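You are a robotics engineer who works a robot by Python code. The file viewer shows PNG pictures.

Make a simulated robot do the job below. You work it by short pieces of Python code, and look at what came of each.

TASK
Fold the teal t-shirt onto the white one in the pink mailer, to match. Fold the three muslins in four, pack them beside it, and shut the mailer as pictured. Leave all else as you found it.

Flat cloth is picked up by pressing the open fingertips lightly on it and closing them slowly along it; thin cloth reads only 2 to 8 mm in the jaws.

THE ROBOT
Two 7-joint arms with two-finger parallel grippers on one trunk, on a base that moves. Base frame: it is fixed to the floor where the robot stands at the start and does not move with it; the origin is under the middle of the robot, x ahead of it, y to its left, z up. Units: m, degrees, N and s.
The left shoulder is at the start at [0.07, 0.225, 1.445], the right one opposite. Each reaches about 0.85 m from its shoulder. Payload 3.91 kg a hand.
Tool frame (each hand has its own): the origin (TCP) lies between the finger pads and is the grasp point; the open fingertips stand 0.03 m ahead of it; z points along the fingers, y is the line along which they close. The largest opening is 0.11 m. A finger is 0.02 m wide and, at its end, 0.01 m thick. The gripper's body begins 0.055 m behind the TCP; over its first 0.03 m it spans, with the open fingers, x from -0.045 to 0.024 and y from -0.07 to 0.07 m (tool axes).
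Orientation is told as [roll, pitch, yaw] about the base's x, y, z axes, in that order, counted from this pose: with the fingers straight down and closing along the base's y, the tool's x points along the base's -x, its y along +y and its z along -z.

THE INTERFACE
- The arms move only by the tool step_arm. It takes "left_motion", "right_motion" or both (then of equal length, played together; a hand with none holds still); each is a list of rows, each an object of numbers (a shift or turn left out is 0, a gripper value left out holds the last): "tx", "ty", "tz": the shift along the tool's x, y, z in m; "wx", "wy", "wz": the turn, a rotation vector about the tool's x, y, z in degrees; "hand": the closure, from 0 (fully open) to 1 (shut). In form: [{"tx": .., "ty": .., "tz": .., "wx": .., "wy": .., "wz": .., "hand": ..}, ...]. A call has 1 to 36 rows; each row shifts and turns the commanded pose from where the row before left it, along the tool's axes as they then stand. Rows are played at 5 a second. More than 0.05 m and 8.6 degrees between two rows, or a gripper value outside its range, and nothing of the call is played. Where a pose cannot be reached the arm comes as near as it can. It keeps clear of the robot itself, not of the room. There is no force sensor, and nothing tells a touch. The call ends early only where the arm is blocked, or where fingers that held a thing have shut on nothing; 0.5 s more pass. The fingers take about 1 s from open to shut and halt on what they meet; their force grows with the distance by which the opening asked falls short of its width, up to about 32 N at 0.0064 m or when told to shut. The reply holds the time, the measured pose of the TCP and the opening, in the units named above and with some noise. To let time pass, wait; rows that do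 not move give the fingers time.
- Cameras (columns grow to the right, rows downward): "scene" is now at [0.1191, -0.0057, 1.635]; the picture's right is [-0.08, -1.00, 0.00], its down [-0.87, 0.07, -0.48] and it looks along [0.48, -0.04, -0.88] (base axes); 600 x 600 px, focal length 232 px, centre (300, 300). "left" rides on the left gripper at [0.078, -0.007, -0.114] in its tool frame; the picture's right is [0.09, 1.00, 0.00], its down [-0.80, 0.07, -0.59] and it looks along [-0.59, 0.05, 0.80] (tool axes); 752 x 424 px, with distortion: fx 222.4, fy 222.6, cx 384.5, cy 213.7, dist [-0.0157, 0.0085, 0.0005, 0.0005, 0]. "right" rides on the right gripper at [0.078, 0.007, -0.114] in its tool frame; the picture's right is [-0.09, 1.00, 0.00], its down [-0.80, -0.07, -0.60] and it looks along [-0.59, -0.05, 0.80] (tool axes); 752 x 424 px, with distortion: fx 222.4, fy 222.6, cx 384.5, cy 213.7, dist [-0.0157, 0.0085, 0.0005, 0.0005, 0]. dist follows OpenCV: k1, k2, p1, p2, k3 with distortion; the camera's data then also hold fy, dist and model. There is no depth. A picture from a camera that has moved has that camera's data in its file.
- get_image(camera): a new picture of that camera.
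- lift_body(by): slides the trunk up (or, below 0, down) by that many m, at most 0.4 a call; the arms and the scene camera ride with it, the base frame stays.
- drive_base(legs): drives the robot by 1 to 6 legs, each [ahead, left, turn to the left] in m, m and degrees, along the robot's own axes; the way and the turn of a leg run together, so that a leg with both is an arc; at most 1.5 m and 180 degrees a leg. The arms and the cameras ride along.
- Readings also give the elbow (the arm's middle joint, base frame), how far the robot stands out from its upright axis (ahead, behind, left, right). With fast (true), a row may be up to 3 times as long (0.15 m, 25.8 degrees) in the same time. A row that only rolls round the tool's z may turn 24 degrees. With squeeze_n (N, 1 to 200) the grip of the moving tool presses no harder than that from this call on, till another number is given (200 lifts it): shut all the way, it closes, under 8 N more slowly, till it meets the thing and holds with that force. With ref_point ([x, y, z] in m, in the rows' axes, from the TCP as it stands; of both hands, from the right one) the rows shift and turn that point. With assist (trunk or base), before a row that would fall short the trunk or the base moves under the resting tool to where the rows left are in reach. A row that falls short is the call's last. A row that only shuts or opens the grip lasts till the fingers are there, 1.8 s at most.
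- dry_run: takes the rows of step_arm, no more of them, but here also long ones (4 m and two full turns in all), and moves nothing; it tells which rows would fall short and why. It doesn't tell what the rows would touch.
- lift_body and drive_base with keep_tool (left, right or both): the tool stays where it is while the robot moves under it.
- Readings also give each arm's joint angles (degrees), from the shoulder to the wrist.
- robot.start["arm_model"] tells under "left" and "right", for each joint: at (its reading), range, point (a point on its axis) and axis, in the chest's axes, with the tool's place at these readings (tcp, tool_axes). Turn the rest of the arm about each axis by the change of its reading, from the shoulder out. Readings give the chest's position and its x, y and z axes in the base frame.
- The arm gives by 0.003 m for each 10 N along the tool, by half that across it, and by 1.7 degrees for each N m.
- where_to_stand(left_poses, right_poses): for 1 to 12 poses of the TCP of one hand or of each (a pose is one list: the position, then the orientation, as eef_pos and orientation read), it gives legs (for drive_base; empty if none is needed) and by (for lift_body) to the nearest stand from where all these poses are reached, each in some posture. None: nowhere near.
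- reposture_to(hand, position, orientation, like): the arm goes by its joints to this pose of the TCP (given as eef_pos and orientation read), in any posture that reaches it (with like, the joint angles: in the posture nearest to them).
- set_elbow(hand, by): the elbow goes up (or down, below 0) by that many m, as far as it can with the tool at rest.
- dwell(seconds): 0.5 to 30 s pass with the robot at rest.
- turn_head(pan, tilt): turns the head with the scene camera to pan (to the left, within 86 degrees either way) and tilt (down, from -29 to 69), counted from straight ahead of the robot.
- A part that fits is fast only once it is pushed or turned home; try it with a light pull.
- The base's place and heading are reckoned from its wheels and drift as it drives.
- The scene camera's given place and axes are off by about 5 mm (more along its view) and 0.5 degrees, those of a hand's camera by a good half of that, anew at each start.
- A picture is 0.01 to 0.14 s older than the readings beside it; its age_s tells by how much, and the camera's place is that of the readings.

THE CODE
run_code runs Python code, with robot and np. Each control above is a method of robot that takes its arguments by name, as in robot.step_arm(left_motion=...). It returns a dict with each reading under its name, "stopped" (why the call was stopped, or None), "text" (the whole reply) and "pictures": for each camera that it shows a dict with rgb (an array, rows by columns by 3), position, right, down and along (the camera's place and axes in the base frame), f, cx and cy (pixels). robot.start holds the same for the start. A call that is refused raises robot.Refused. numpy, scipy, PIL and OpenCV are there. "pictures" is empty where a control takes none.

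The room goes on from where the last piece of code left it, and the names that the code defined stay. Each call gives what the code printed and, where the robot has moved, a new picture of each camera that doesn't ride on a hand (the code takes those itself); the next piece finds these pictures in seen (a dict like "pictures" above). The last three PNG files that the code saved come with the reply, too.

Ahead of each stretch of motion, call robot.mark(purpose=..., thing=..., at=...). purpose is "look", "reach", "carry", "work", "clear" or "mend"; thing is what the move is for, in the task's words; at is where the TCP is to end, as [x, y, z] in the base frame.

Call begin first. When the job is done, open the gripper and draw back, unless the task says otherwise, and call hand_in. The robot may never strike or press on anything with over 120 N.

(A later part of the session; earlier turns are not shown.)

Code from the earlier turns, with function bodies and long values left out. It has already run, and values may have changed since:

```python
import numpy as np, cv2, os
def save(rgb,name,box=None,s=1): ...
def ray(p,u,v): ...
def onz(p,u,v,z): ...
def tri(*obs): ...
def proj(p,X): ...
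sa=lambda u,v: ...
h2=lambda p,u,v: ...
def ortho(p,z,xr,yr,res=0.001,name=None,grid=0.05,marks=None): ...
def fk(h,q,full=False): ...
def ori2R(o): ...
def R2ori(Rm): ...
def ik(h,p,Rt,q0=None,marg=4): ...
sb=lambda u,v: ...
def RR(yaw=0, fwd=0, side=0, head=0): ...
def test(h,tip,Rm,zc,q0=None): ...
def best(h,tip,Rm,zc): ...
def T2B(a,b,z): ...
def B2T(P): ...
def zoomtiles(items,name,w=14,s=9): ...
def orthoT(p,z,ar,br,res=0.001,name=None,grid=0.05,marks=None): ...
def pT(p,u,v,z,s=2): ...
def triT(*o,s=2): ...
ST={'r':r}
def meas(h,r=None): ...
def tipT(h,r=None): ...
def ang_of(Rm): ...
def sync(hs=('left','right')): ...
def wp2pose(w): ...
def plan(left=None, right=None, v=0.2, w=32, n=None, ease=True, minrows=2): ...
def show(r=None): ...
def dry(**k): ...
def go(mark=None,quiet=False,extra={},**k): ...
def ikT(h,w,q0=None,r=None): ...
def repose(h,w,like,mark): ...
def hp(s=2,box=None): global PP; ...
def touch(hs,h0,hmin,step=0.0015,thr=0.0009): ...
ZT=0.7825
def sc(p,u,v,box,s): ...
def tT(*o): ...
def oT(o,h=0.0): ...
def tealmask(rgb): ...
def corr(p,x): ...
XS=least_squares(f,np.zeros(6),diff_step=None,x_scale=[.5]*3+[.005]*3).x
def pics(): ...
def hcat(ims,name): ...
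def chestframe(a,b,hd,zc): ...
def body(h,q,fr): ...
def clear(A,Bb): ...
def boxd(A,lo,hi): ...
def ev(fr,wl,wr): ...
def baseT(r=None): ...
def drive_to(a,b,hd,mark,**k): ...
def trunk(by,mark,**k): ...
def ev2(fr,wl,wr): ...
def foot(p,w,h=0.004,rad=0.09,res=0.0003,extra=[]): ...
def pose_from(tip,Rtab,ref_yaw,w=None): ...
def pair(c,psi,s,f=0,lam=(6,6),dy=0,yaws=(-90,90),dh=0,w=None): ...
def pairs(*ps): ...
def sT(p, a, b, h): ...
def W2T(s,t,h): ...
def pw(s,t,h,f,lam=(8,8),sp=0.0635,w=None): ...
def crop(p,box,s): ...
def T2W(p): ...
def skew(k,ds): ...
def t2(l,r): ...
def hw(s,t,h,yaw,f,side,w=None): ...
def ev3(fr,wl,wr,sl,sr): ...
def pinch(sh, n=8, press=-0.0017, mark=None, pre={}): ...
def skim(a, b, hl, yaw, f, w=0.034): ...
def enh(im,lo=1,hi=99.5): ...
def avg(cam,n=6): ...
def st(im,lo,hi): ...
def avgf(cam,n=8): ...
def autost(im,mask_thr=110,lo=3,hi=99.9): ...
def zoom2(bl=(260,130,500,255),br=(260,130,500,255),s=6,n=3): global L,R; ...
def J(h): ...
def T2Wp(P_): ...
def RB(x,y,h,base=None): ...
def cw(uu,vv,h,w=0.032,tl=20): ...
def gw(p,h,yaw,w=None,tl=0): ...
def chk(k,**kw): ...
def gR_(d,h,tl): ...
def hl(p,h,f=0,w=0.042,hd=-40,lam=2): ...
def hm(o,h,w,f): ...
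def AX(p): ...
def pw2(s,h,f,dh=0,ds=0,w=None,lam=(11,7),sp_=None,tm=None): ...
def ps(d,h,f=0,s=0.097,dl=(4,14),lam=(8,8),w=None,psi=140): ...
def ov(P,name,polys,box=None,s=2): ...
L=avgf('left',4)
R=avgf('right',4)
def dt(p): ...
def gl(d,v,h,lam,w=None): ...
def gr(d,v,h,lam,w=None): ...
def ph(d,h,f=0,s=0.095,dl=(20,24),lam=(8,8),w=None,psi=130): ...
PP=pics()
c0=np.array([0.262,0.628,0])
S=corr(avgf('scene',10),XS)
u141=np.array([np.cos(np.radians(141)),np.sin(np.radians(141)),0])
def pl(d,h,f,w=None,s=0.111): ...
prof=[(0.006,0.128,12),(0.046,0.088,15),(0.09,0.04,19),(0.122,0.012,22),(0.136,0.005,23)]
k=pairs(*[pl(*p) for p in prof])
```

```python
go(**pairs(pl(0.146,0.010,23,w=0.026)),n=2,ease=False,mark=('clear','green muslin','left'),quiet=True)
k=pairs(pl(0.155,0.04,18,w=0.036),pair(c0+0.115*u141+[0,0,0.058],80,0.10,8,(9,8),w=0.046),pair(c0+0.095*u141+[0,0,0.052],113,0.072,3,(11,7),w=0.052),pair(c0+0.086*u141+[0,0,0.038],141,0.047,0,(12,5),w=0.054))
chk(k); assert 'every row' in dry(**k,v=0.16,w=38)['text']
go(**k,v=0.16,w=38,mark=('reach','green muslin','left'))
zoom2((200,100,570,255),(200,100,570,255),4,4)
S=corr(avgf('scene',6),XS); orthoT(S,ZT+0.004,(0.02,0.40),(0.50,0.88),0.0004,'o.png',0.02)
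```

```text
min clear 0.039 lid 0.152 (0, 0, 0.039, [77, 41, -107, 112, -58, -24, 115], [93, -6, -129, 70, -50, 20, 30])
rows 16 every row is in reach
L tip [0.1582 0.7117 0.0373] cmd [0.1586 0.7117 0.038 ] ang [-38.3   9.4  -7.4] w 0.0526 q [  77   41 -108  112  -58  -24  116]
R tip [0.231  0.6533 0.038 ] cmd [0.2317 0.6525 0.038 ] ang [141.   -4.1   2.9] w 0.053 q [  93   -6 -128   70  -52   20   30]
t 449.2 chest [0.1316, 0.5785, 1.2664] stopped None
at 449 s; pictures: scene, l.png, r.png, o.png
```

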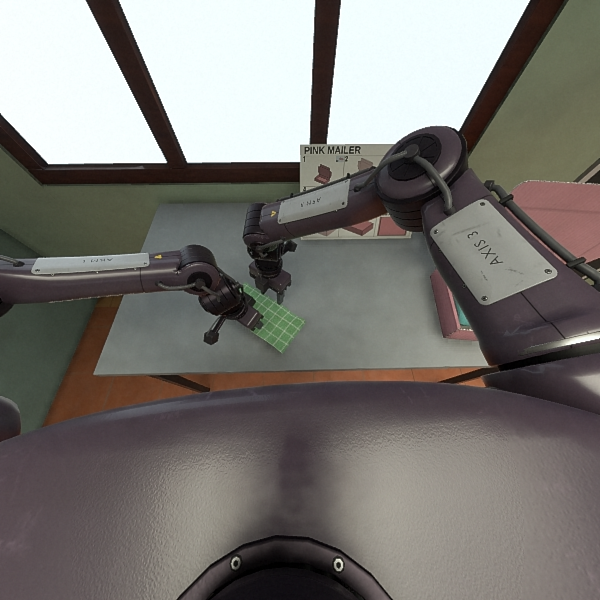

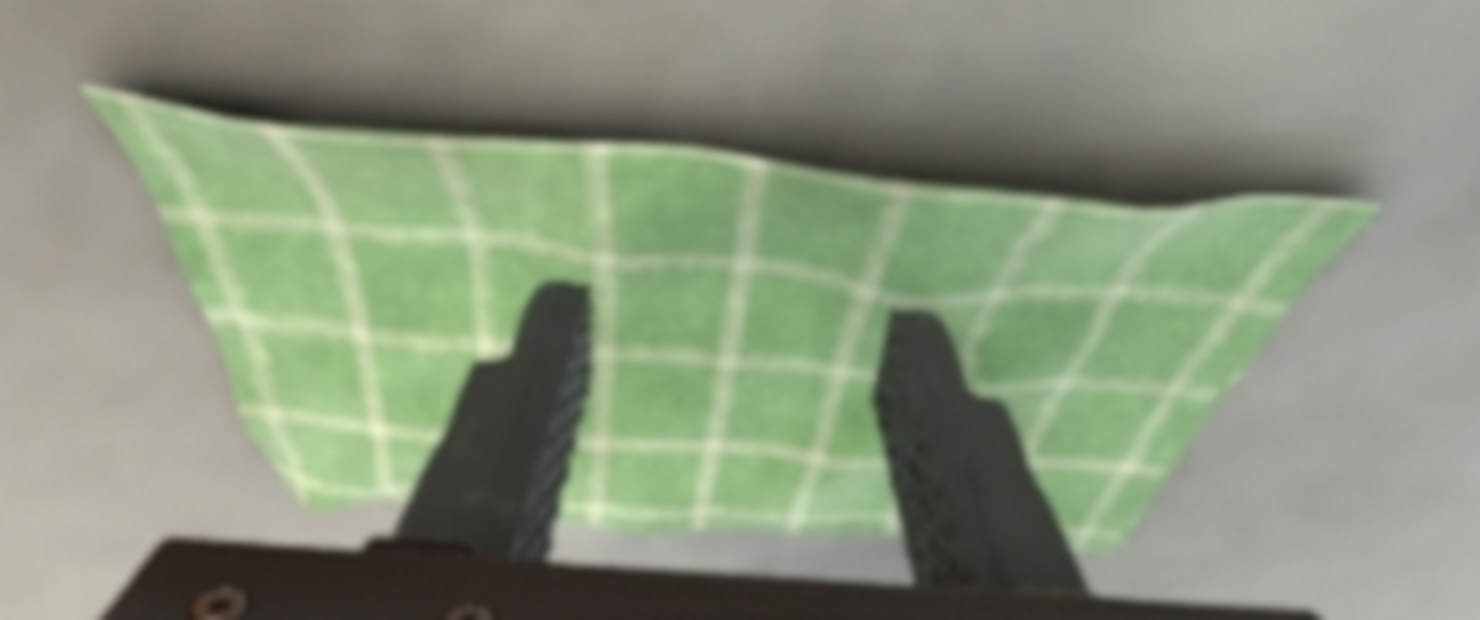

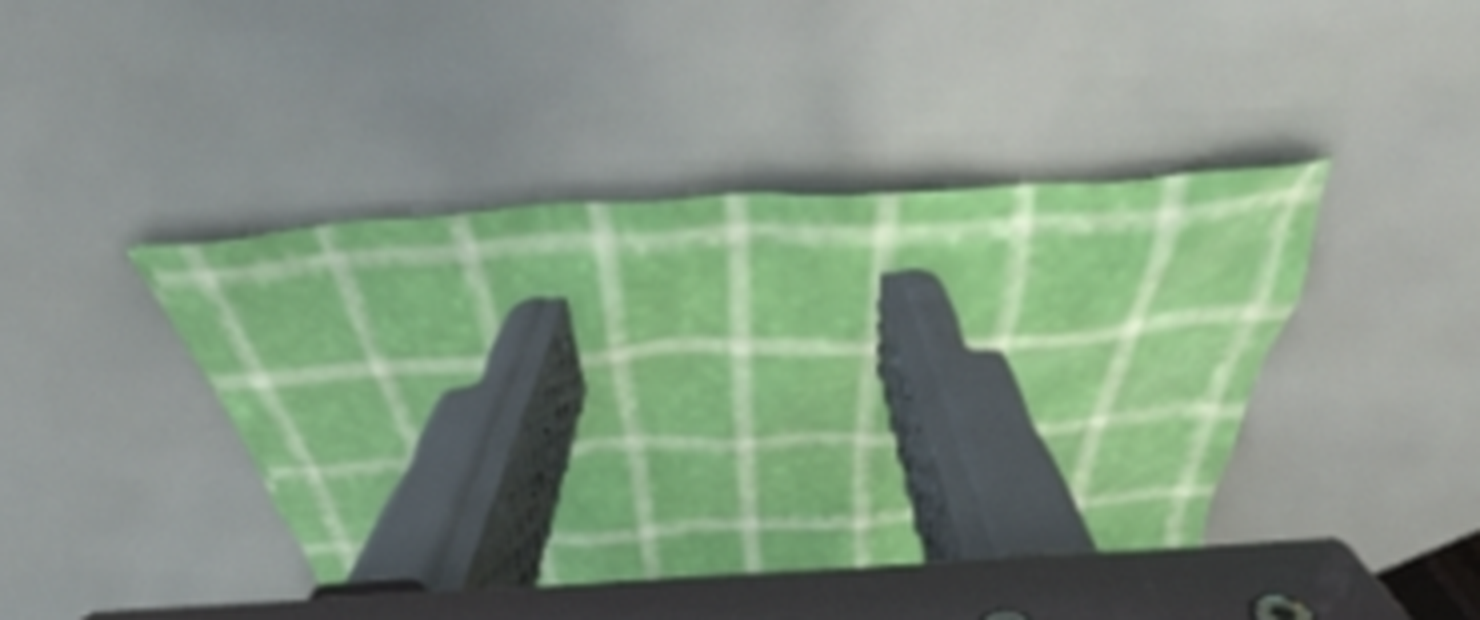

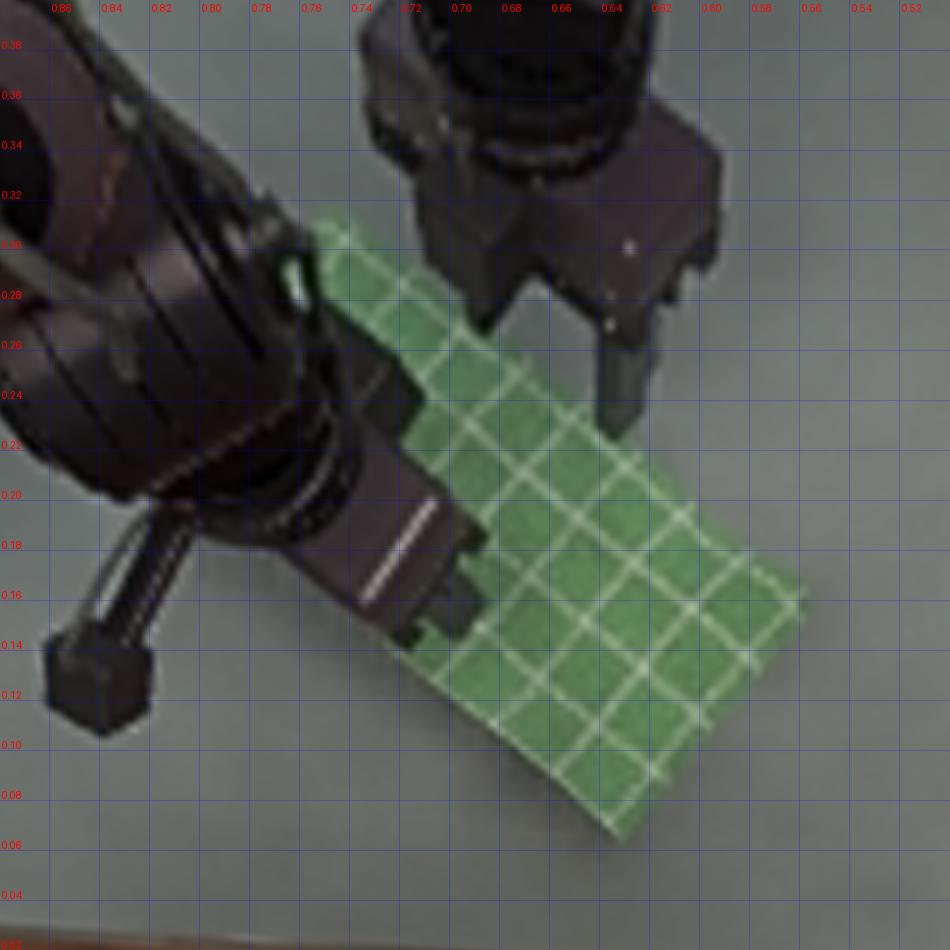

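```python
B=(200,100,570,255)
X,e=tT(sc(L,745,263,B,4),sc(R,752,527,B,4)); print(X,e)
X2,e=tT(sc(L,702,518,B,4),sc(R,738,233,B,4)); print(X2,e)
for h in (0.006,0.012,0.018): print(oT(sc(L,757,161,B,4),h))
eR=oT(sc(R,737,196,B,4),0.005); print(eR)
eL=oT(sc(L,757,161,B,4),0.013)
dd=(eL-eR)[:2]; print(np.linalg.norm(dd),np.degrees(np.arctan2(dd[1],dd[0]))); dd/=np.linalg.norm(dd); ps2=np.degrees(np.arctan2(dd[1],dd[0]))
PL=eL[:2]-0.017*dd; PR=eR[:2]+0.022*dd; print(PL,PR,np.linalg.norm(PL-PR))
k=dict(left=[gw(PL,0.016,ps2-180,0.054,12),gw(PL,-0.0012,ps2-180,0.054,12)],right=[gw(PR,0.016,ps2,0.054,6),gw(PR,-0.0020,ps2,0.054,6)])
chk(k); d=dry(**k,v=0.06)
```

```text
[0.166  0.7089 0.0047] [0.0015, 0.0015]
[0.2322 0.6502 0.0059] [0.0015, 0.0015]
[0.1458 0.7235 0.006 ]
[0.1429 0.7254 0.012 ]
[0.14   0.7273 0.018 ]
[0.2388 0.6461 0.005 ]
0.12501647891378162 140.45262198781253
[0.15550867 0.71487583] [0.22183584 0.66010775] 0.0860164789137816
min clear 0.035 lid 0.234 (0, 0, 0.035, [73, 40, -110, 108, -52, -26, 110], [88, -8, -131, 65, -48, 19, 29])
rows 5 every row is in reach
at 449 s; pictures: scene
```

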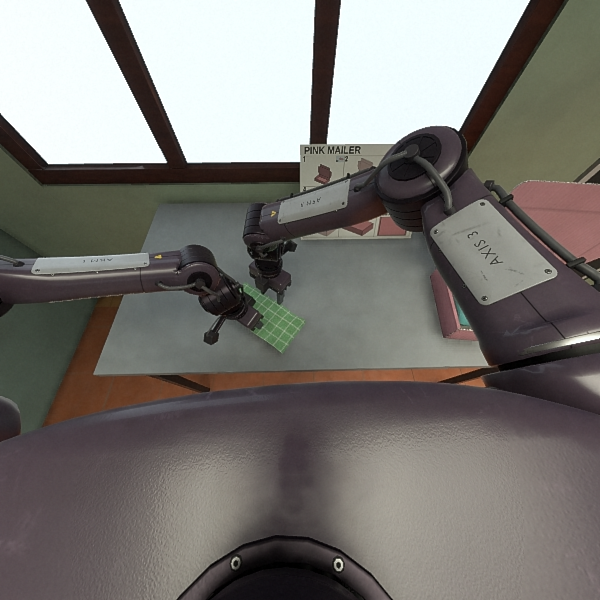

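```python
k=dict(left=[gw(PL,0.016,ps2-180,0.06,12),gw(PL,-0.0012,ps2-180,0.06,12)],right=[gw(PR,0.016,ps2,0.064,6),gw(PR,-0.0021,ps2,0.064,6)])
assert 'every row' in dry(**k,v=0.06)['text']
go(**k,v=0.06,mark=('reach','green muslin','right'))
zoom2(s=4); save(R['rgb'],'r0.png',(260,130,500,255),4)
go(left=[None,None,None,None,None,None,0.0],right=[None,None,None,None,None,None,0.0],n=6,ease=False,extra=dict(squeeze_n=14),mark=('reach','green muslin','right'))
zoom2((230,120,540,255),(230,120,540,255),4.5,4)
```

```text
rows 5 every row is in reach
L tip [0.1556 0.7145 0.0013] cmd [ 0.1555  0.7149 -0.0012] ang [-39.2   9.2  -7.7] w 0.0597 q [  73   41 -110  108  -52  -26  110]
R tip [2.218e-01 6.605e-01 3.000e-04] cmd [ 0.2218  0.6601 -0.0021] ang [140.5  -4.5   3.8] w 0.064 q [  85   -6 -125   64  -53   15   25]
t 450.7 chest [0.1303, 0.5783, 1.2675] stopped None
L tip [0.1559 0.7146 0.0013] cmd [ 0.1555  0.7149 -0.0012] ang [-39.    9.2  -7.7] w 0.0129 q [  73   41 -110  108  -52  -26  110]
R tip [2.218e-01 6.602e-01 3.000e-04] cmd [ 0.2218  0.6601 -0.0021] ang [140.4  -4.3   3.7] w 0.0133 q [  85   -6 -125   64  -54   15   25]
t 454.6 chest [0.1305, 0.5782, 1.2673] stopped None
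at 455 s; pictures: scene, r0.png, l.png, r.png
```

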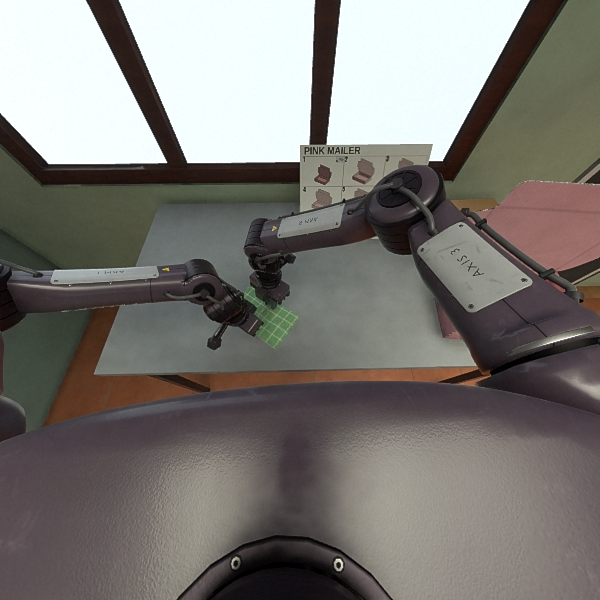

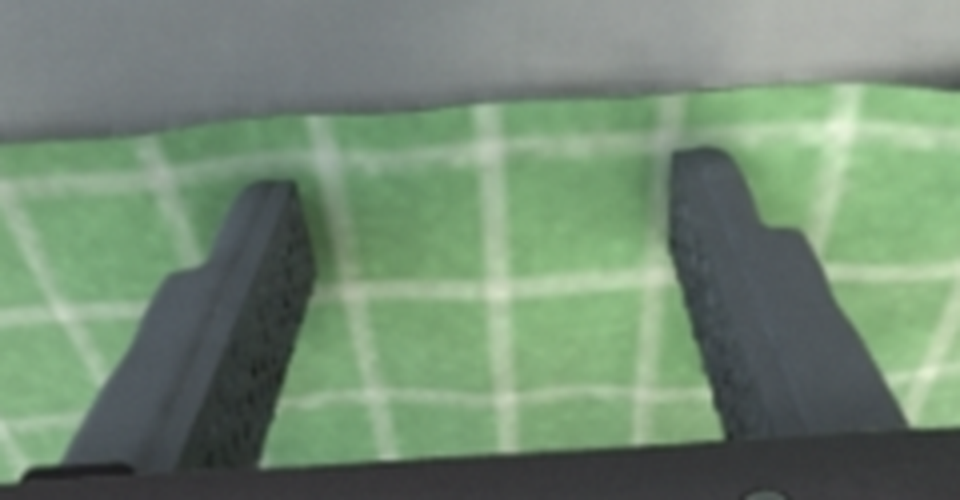

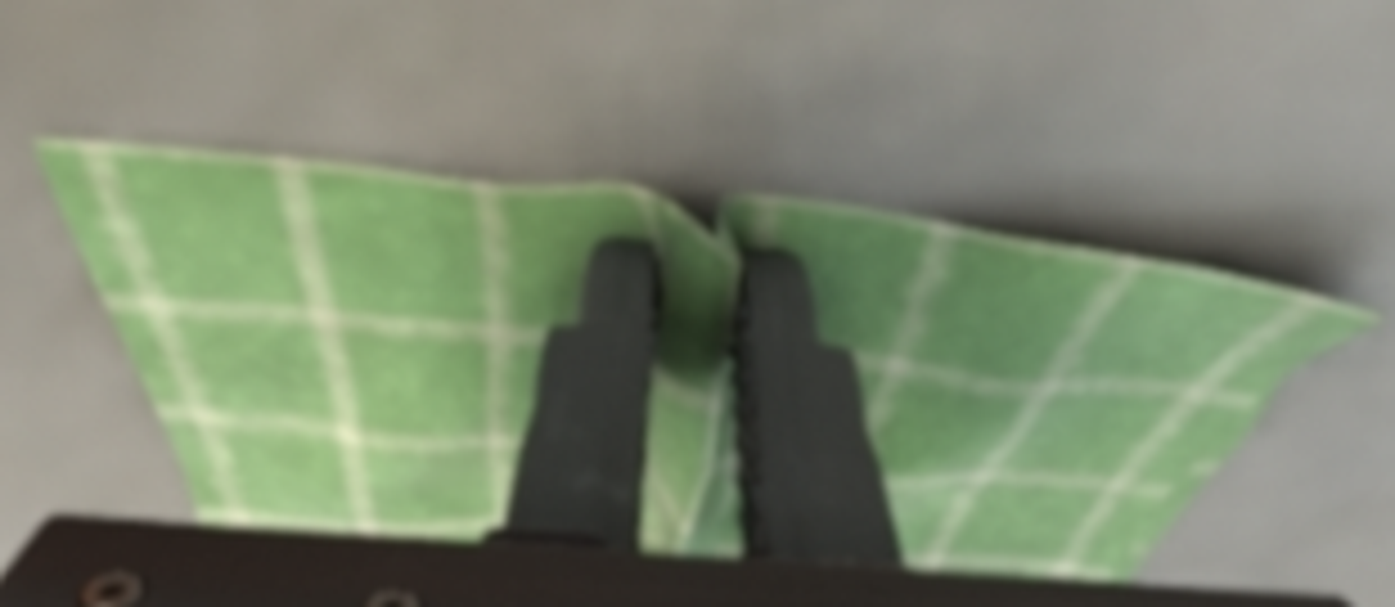

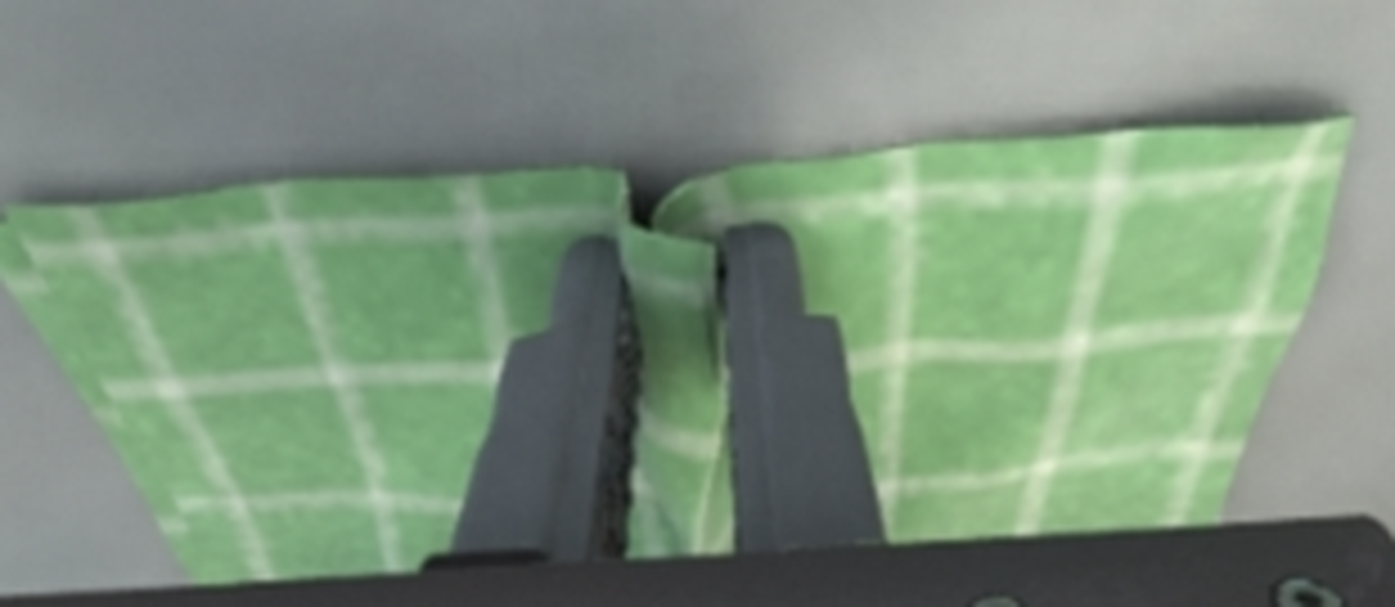

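```python
cm=np.r_[(PL+PR)/2,0]; sp2=np.linalg.norm(PL-PR)/2
k=pairs(pair(cm+[0,0,0.004],ps2,sp2,0,(12,6),w=0.0))
go(**k,n=3,ease=False,extra=dict(squeeze_n=14),mark=('work','green muslin','right'))
k=pairs(pair(cm+[0,0,0.055],ps2,sp2+0.001,2,(12,7),w=0.0))
go(**k,v=0.07,mark=('work','green muslin','right'))
zoom2((230,90,540,255),(230,90,540,255),4.5,4)
```

```text
L tip [0.1553 0.7143 0.0039] cmd [0.1555 0.7149 0.004 ] ang [-39.    9.2  -7.8] w 0.0125 q [  73   41 -109  108  -52  -26  110]
R tip [0.2217 0.6607 0.0037] cmd [0.2218 0.6601 0.004 ] ang [140.4  -4.4   3.6] w 0.0133 q [  85   -6 -125   65  -54   15   26]
t 455.9 chest [0.1316, 0.5785, 1.2673] stopped None
L tip [0.1554 0.715  0.0547] cmd [0.1547 0.7155 0.055 ] ang [-39.3  10.6  -6.4] w 0.0125 q [  79   42 -107  115  -61  -26  118]
R tip [0.2225 0.6592 0.0545] cmd [0.2226 0.6595 0.055 ] ang [140.6  -4.2   6.1] w 0.0133 q [  91    0 -120   74  -56   14   27]
t 457.4 chest [0.1317, 0.5782, 1.2683] stopped None
at 457 s; pictures: scene, l.png, r.png
```

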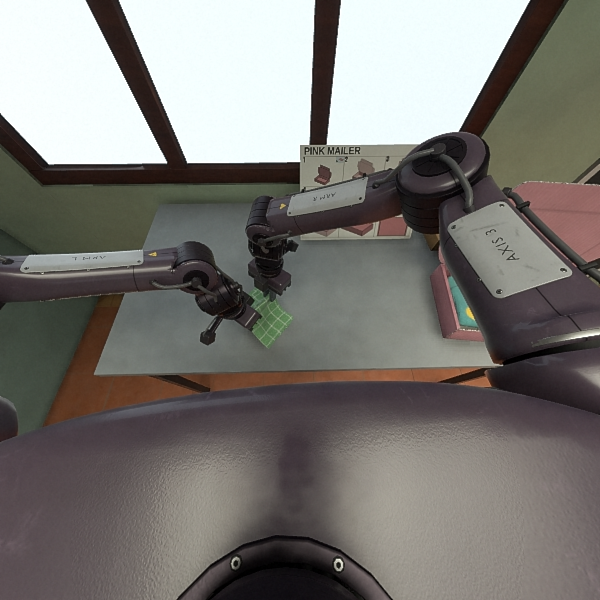

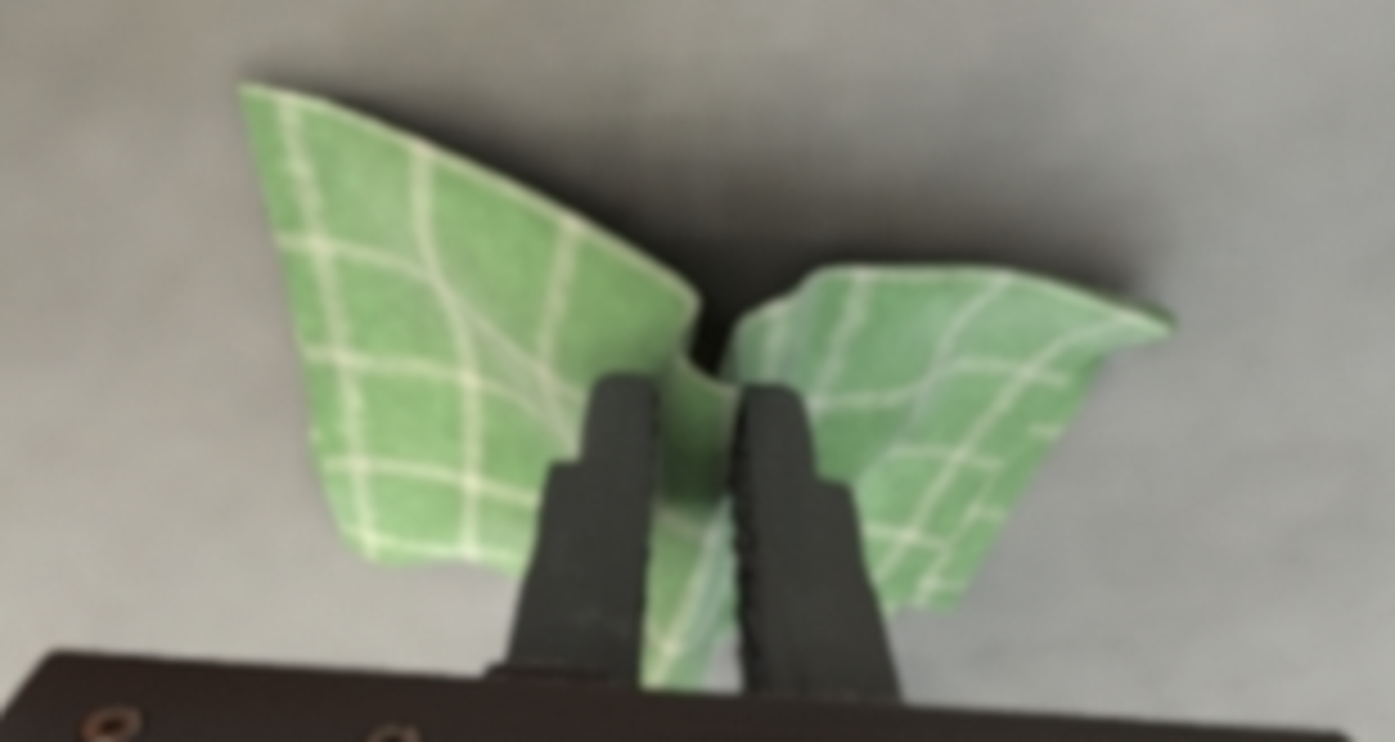

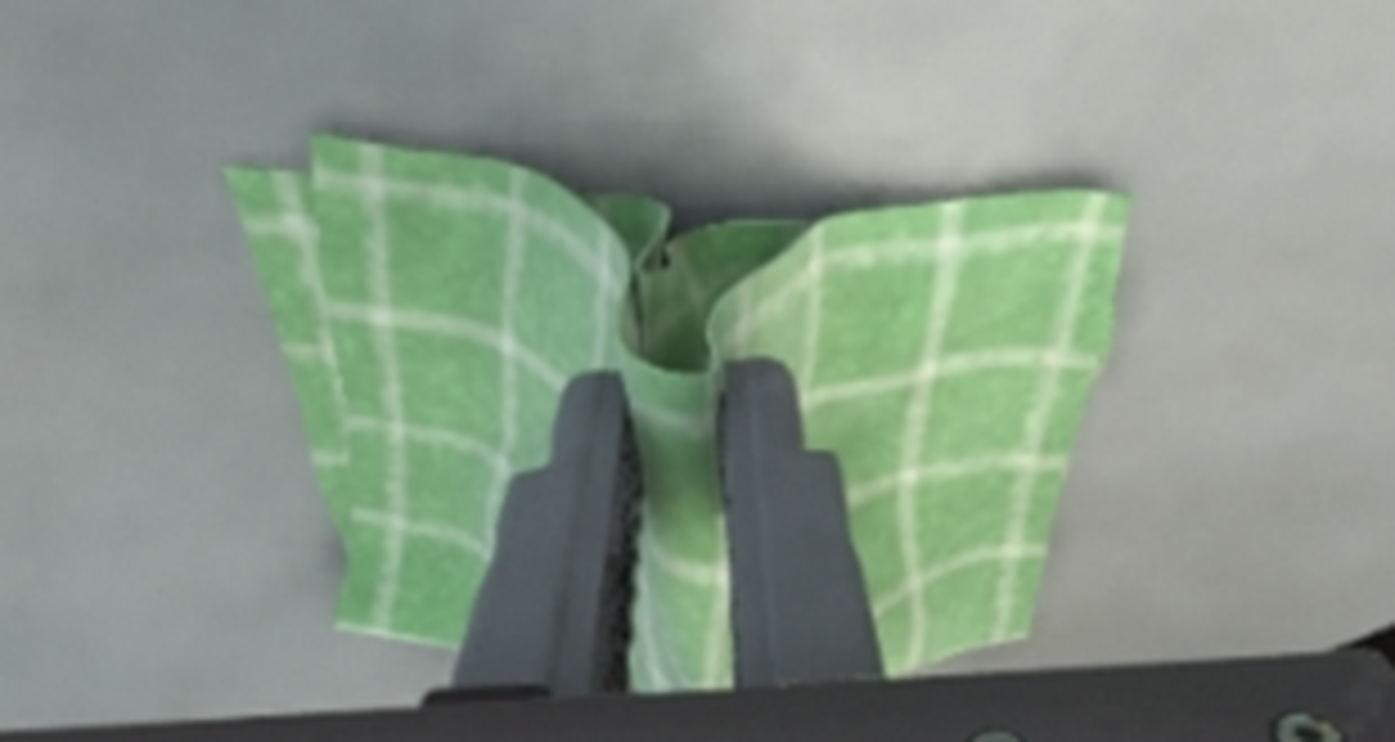

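```python
B=(230,90,540,255)
for h in (0.02,0.03,0.04): 
    p=oT(sc(R,655,268,B,4.5),h); print(h,p,((p[:2]-eR[:2])@dd).round(4),((p[:2]-eR[:2])@[-dd[1],dd[0]]).round(4))
k=dict(right=[gw(PR,0.05,ps2,0.05,7)])
go(**k,n=3,ease=False,mark=('mend','green muslin','right'))
zoom2((230,90,540,255),(230,90,540,255),4.5,4)
```

```text
0.02 [0.2342 0.6597 0.02  ] 0.0122 -0.0076
0.03 [0.2375 0.6555 0.03  ] 0.007 -0.0064
0.04 [0.2407 0.6513 0.04  ] 0.0018 -0.0052
L tip [0.1552 0.7159 0.0551] cmd [0.1547 0.7155 0.055 ] ang [-39.3  10.6  -6.4] w 0.0125 q [  79   42 -107  116  -61  -26  118]
R tip [0.2213 0.6601 0.0498] cmd [0.2218 0.6601 0.05  ] ang [140.5  -5.5   4.3] w 0.0499 q [  90   -3 -121   71  -57   16   27]
t 458.3 chest [0.1317, 0.5785, 1.2683] stopped None
at 458 s; pictures: scene, l.png, r.png
```

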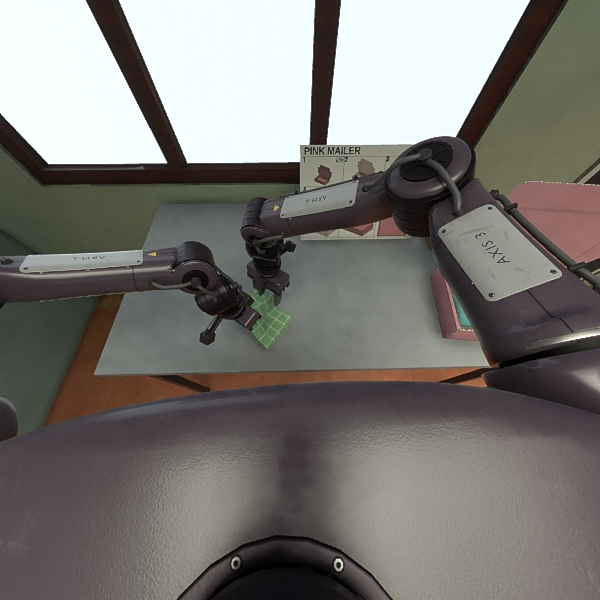

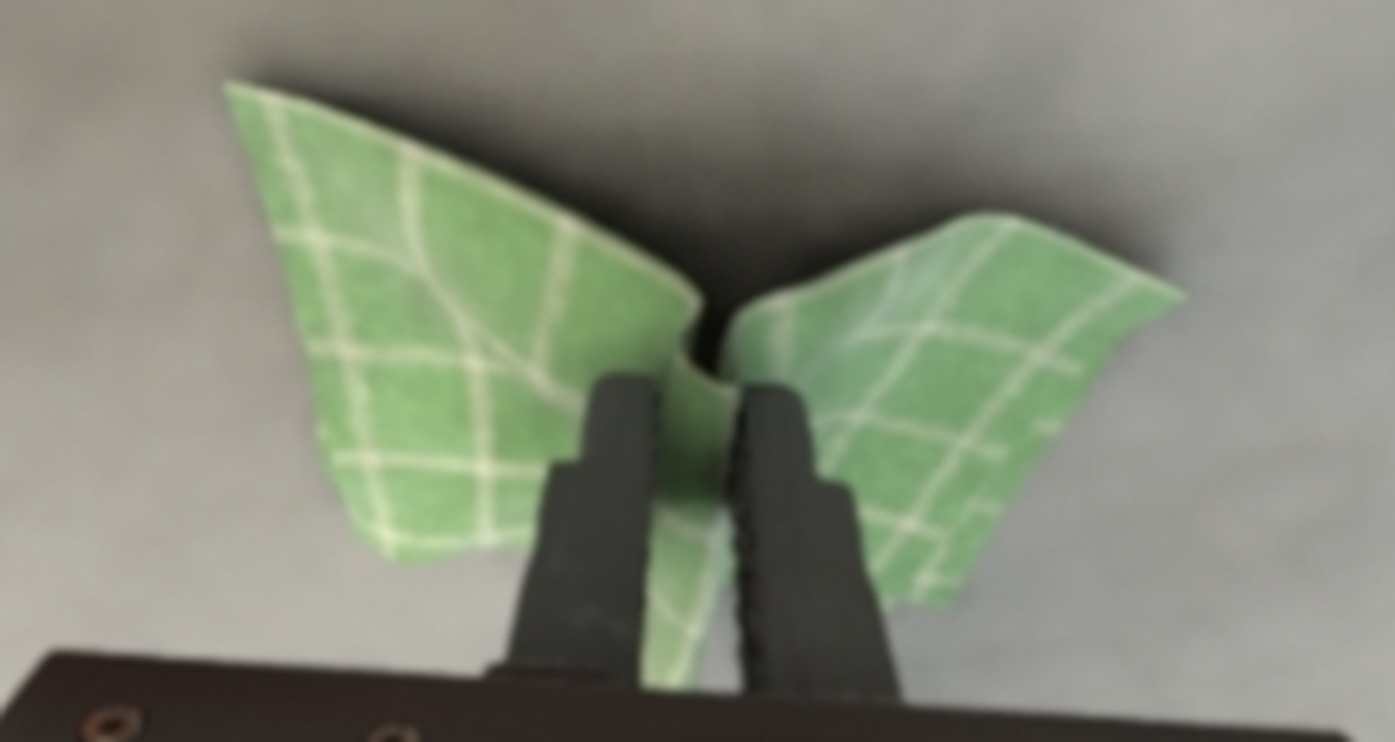

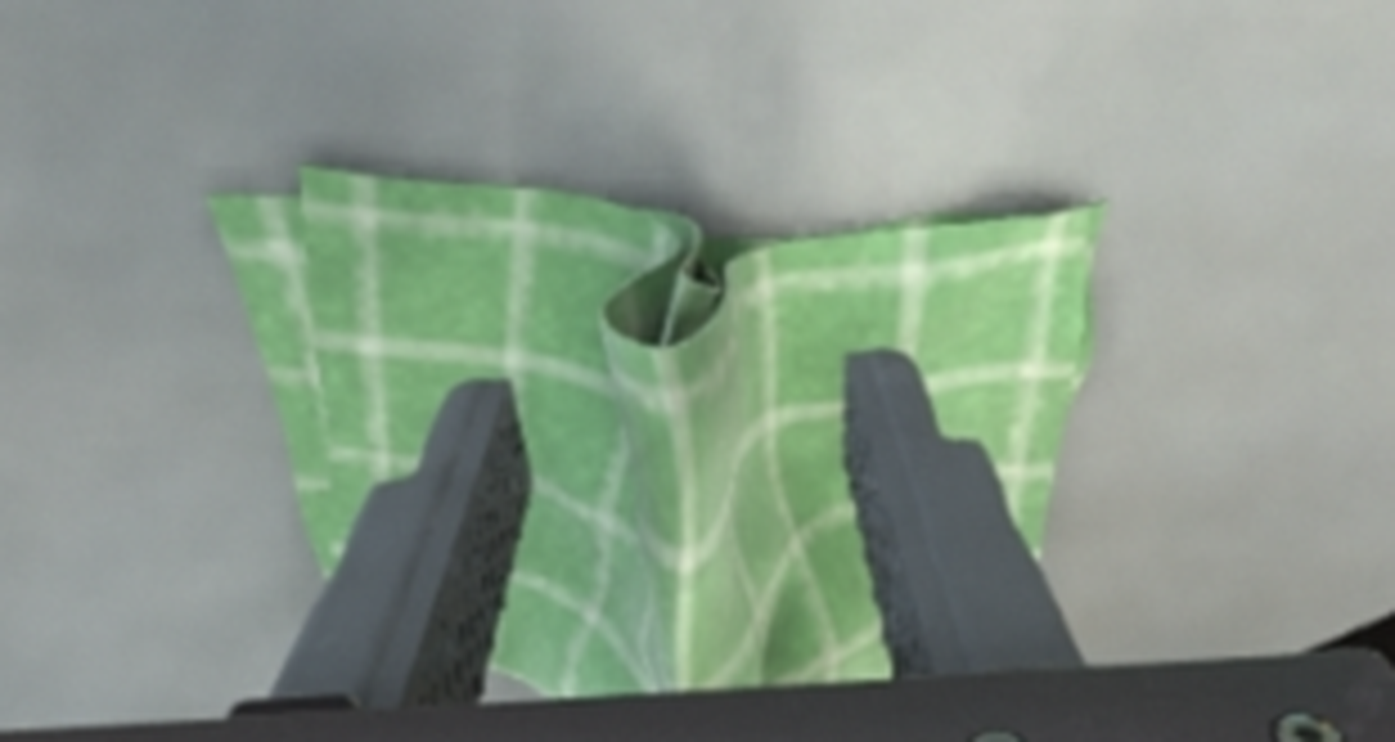

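```python
vv=np.array([-dd[1],dd[0]])
PR2=PR-0.002*vv
k=dict(right=[gw(PR2,0.014,ps2,0.05,9)],left=[pair(cm+[0,0,0.045],ps2,sp2+0.001,0,(13,7))[0]])
chk(k); assert 'every row' in dry(**k,v=0.07)['text']
go(**k,v=0.07,mark=('mend','green muslin','right'),quiet=True)
zoom2((230,90,540,255),(230,90,540,255),4,2); save(R['rgb'],'r0.png',(230,90,540,255),4)
go(right=[None,None,None,None,None,None,0.0],n=5,ease=False,extra=dict(squeeze_n=12),mark=('mend','green muslin','right'))
zoom2((230,90,540,255),(230,90,540,255),4.5,4)
```

```text
min clear 0.043 lid 0.218 (0, 0, 0.049, [77, 44, -107, 114, -57, -25, 114], [85, -4, -123, 64, -54, 18, 23])
rows 4 every row is in reach
L tip [0.155  0.7156 0.0449] cmd [0.1547 0.7155 0.045 ] ang [-39.   10.4  -8.2] w 0.0125 q [  77   44 -107  115  -57  -25  114]
R tip [0.2235 0.6615 0.0137] cmd [0.2231 0.6616 0.014 ] ang [140.8  -7.1   5.7] w 0.0035 q [  85   -4 -123   64  -55   18   23]
t 463.3 chest [0.1316, 0.5785, 1.2683] stopped None
at 463 s; pictures: scene, r0.png, l.png, r.png
```

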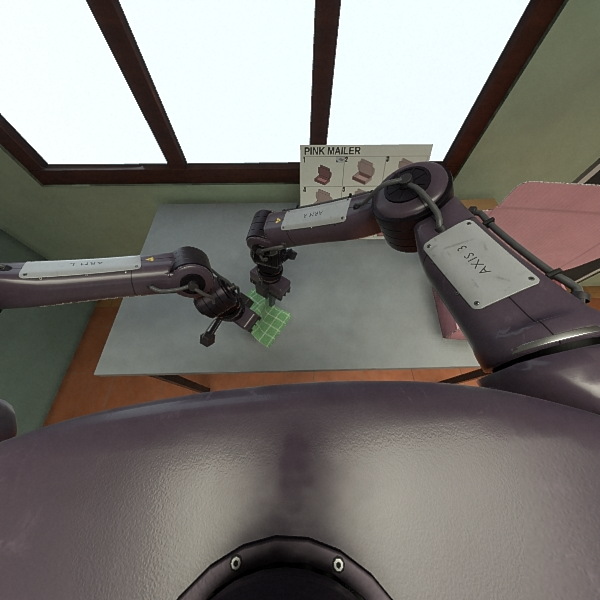

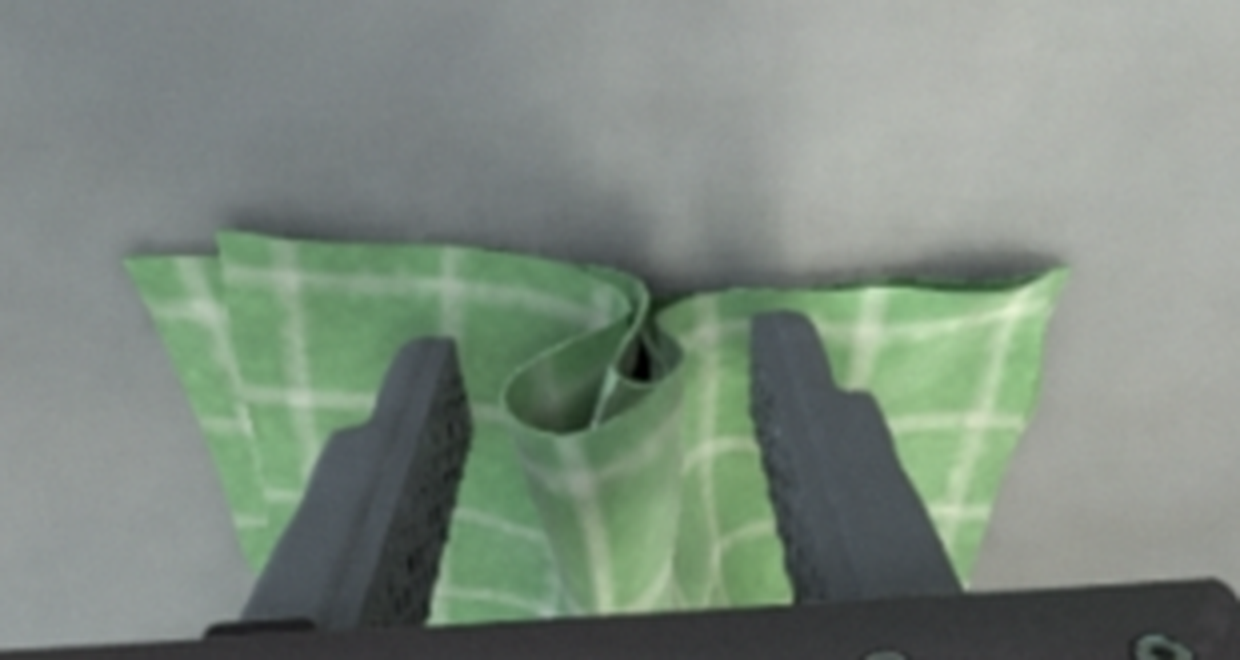

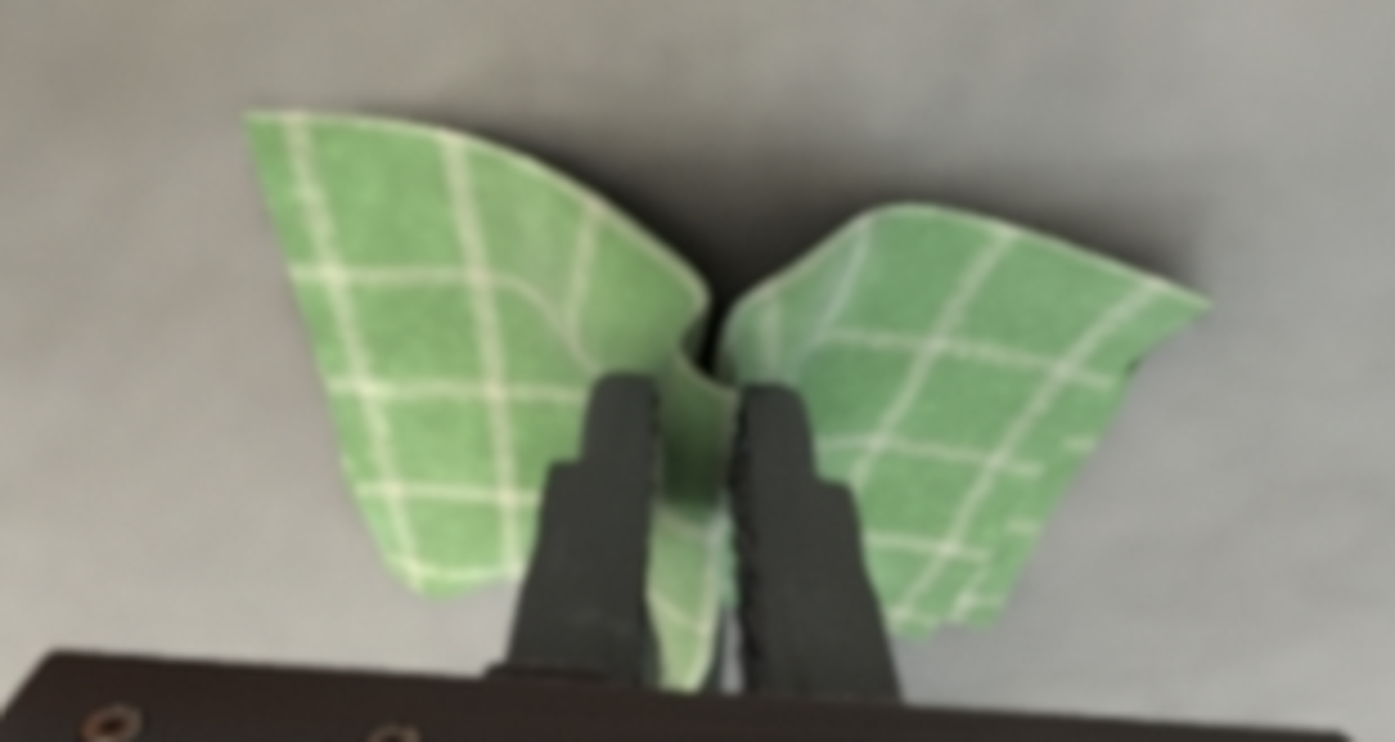

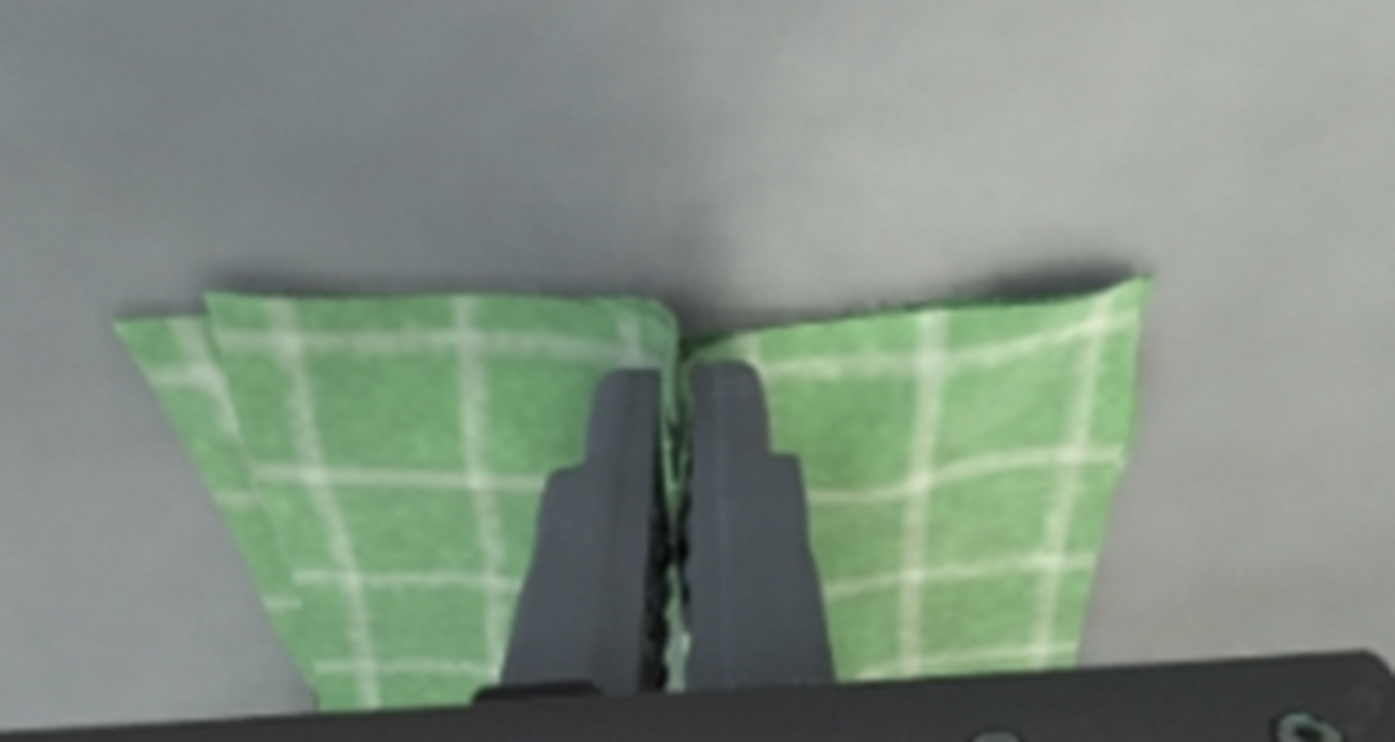

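```python
DH=0.027; sp=0.0445
hd=baseT()[2]
k=pairs(pair(cm+[0,0,0.075],138,sp,3,(13,9),dh=DH),pair((cm+RB(0.43,0,0))/2+[0,0,0.15],115,sp,10,(12,8),dh=DH),pair(RB(0.43,0,0.2),90+hd,sp,16,(11,8),dh=DH))
chk(k); assert 'every row' in dry(**k,v=0.14)['text']
go(**k,v=0.14,mark=('carry','green muslin','right'))
hp(2); save(PP['scene']['rgb'],'s.png',(220,200,380,360),6)
```

```text
min clear 0.043 lid 0.171 (0, 0, 0.043, [98, 36, -97, 123, -73, -11, 85], [104, 30, -108, 121, -66, -11, 88])
rows 11 every row is in reach
L tip [0.1809 0.6537 0.213 ] cmd [0.1808 0.6542 0.2135] ang [-89.8  16.1 -10.9] w 0.0121 q [ 102   36 -101  124  -70   -9   86]
R tip [0.1813 0.5658 0.1866] cmd [0.1812 0.5652 0.1865] ang [90.4 16.2  8.1] w 0.0035 q [ 104   30 -108  121  -67  -11   88]
t 466.6 chest [0.1314, 0.5776, 1.2667] stopped None
at 467 s; pictures: scene, l.png, r.png, s.png
```

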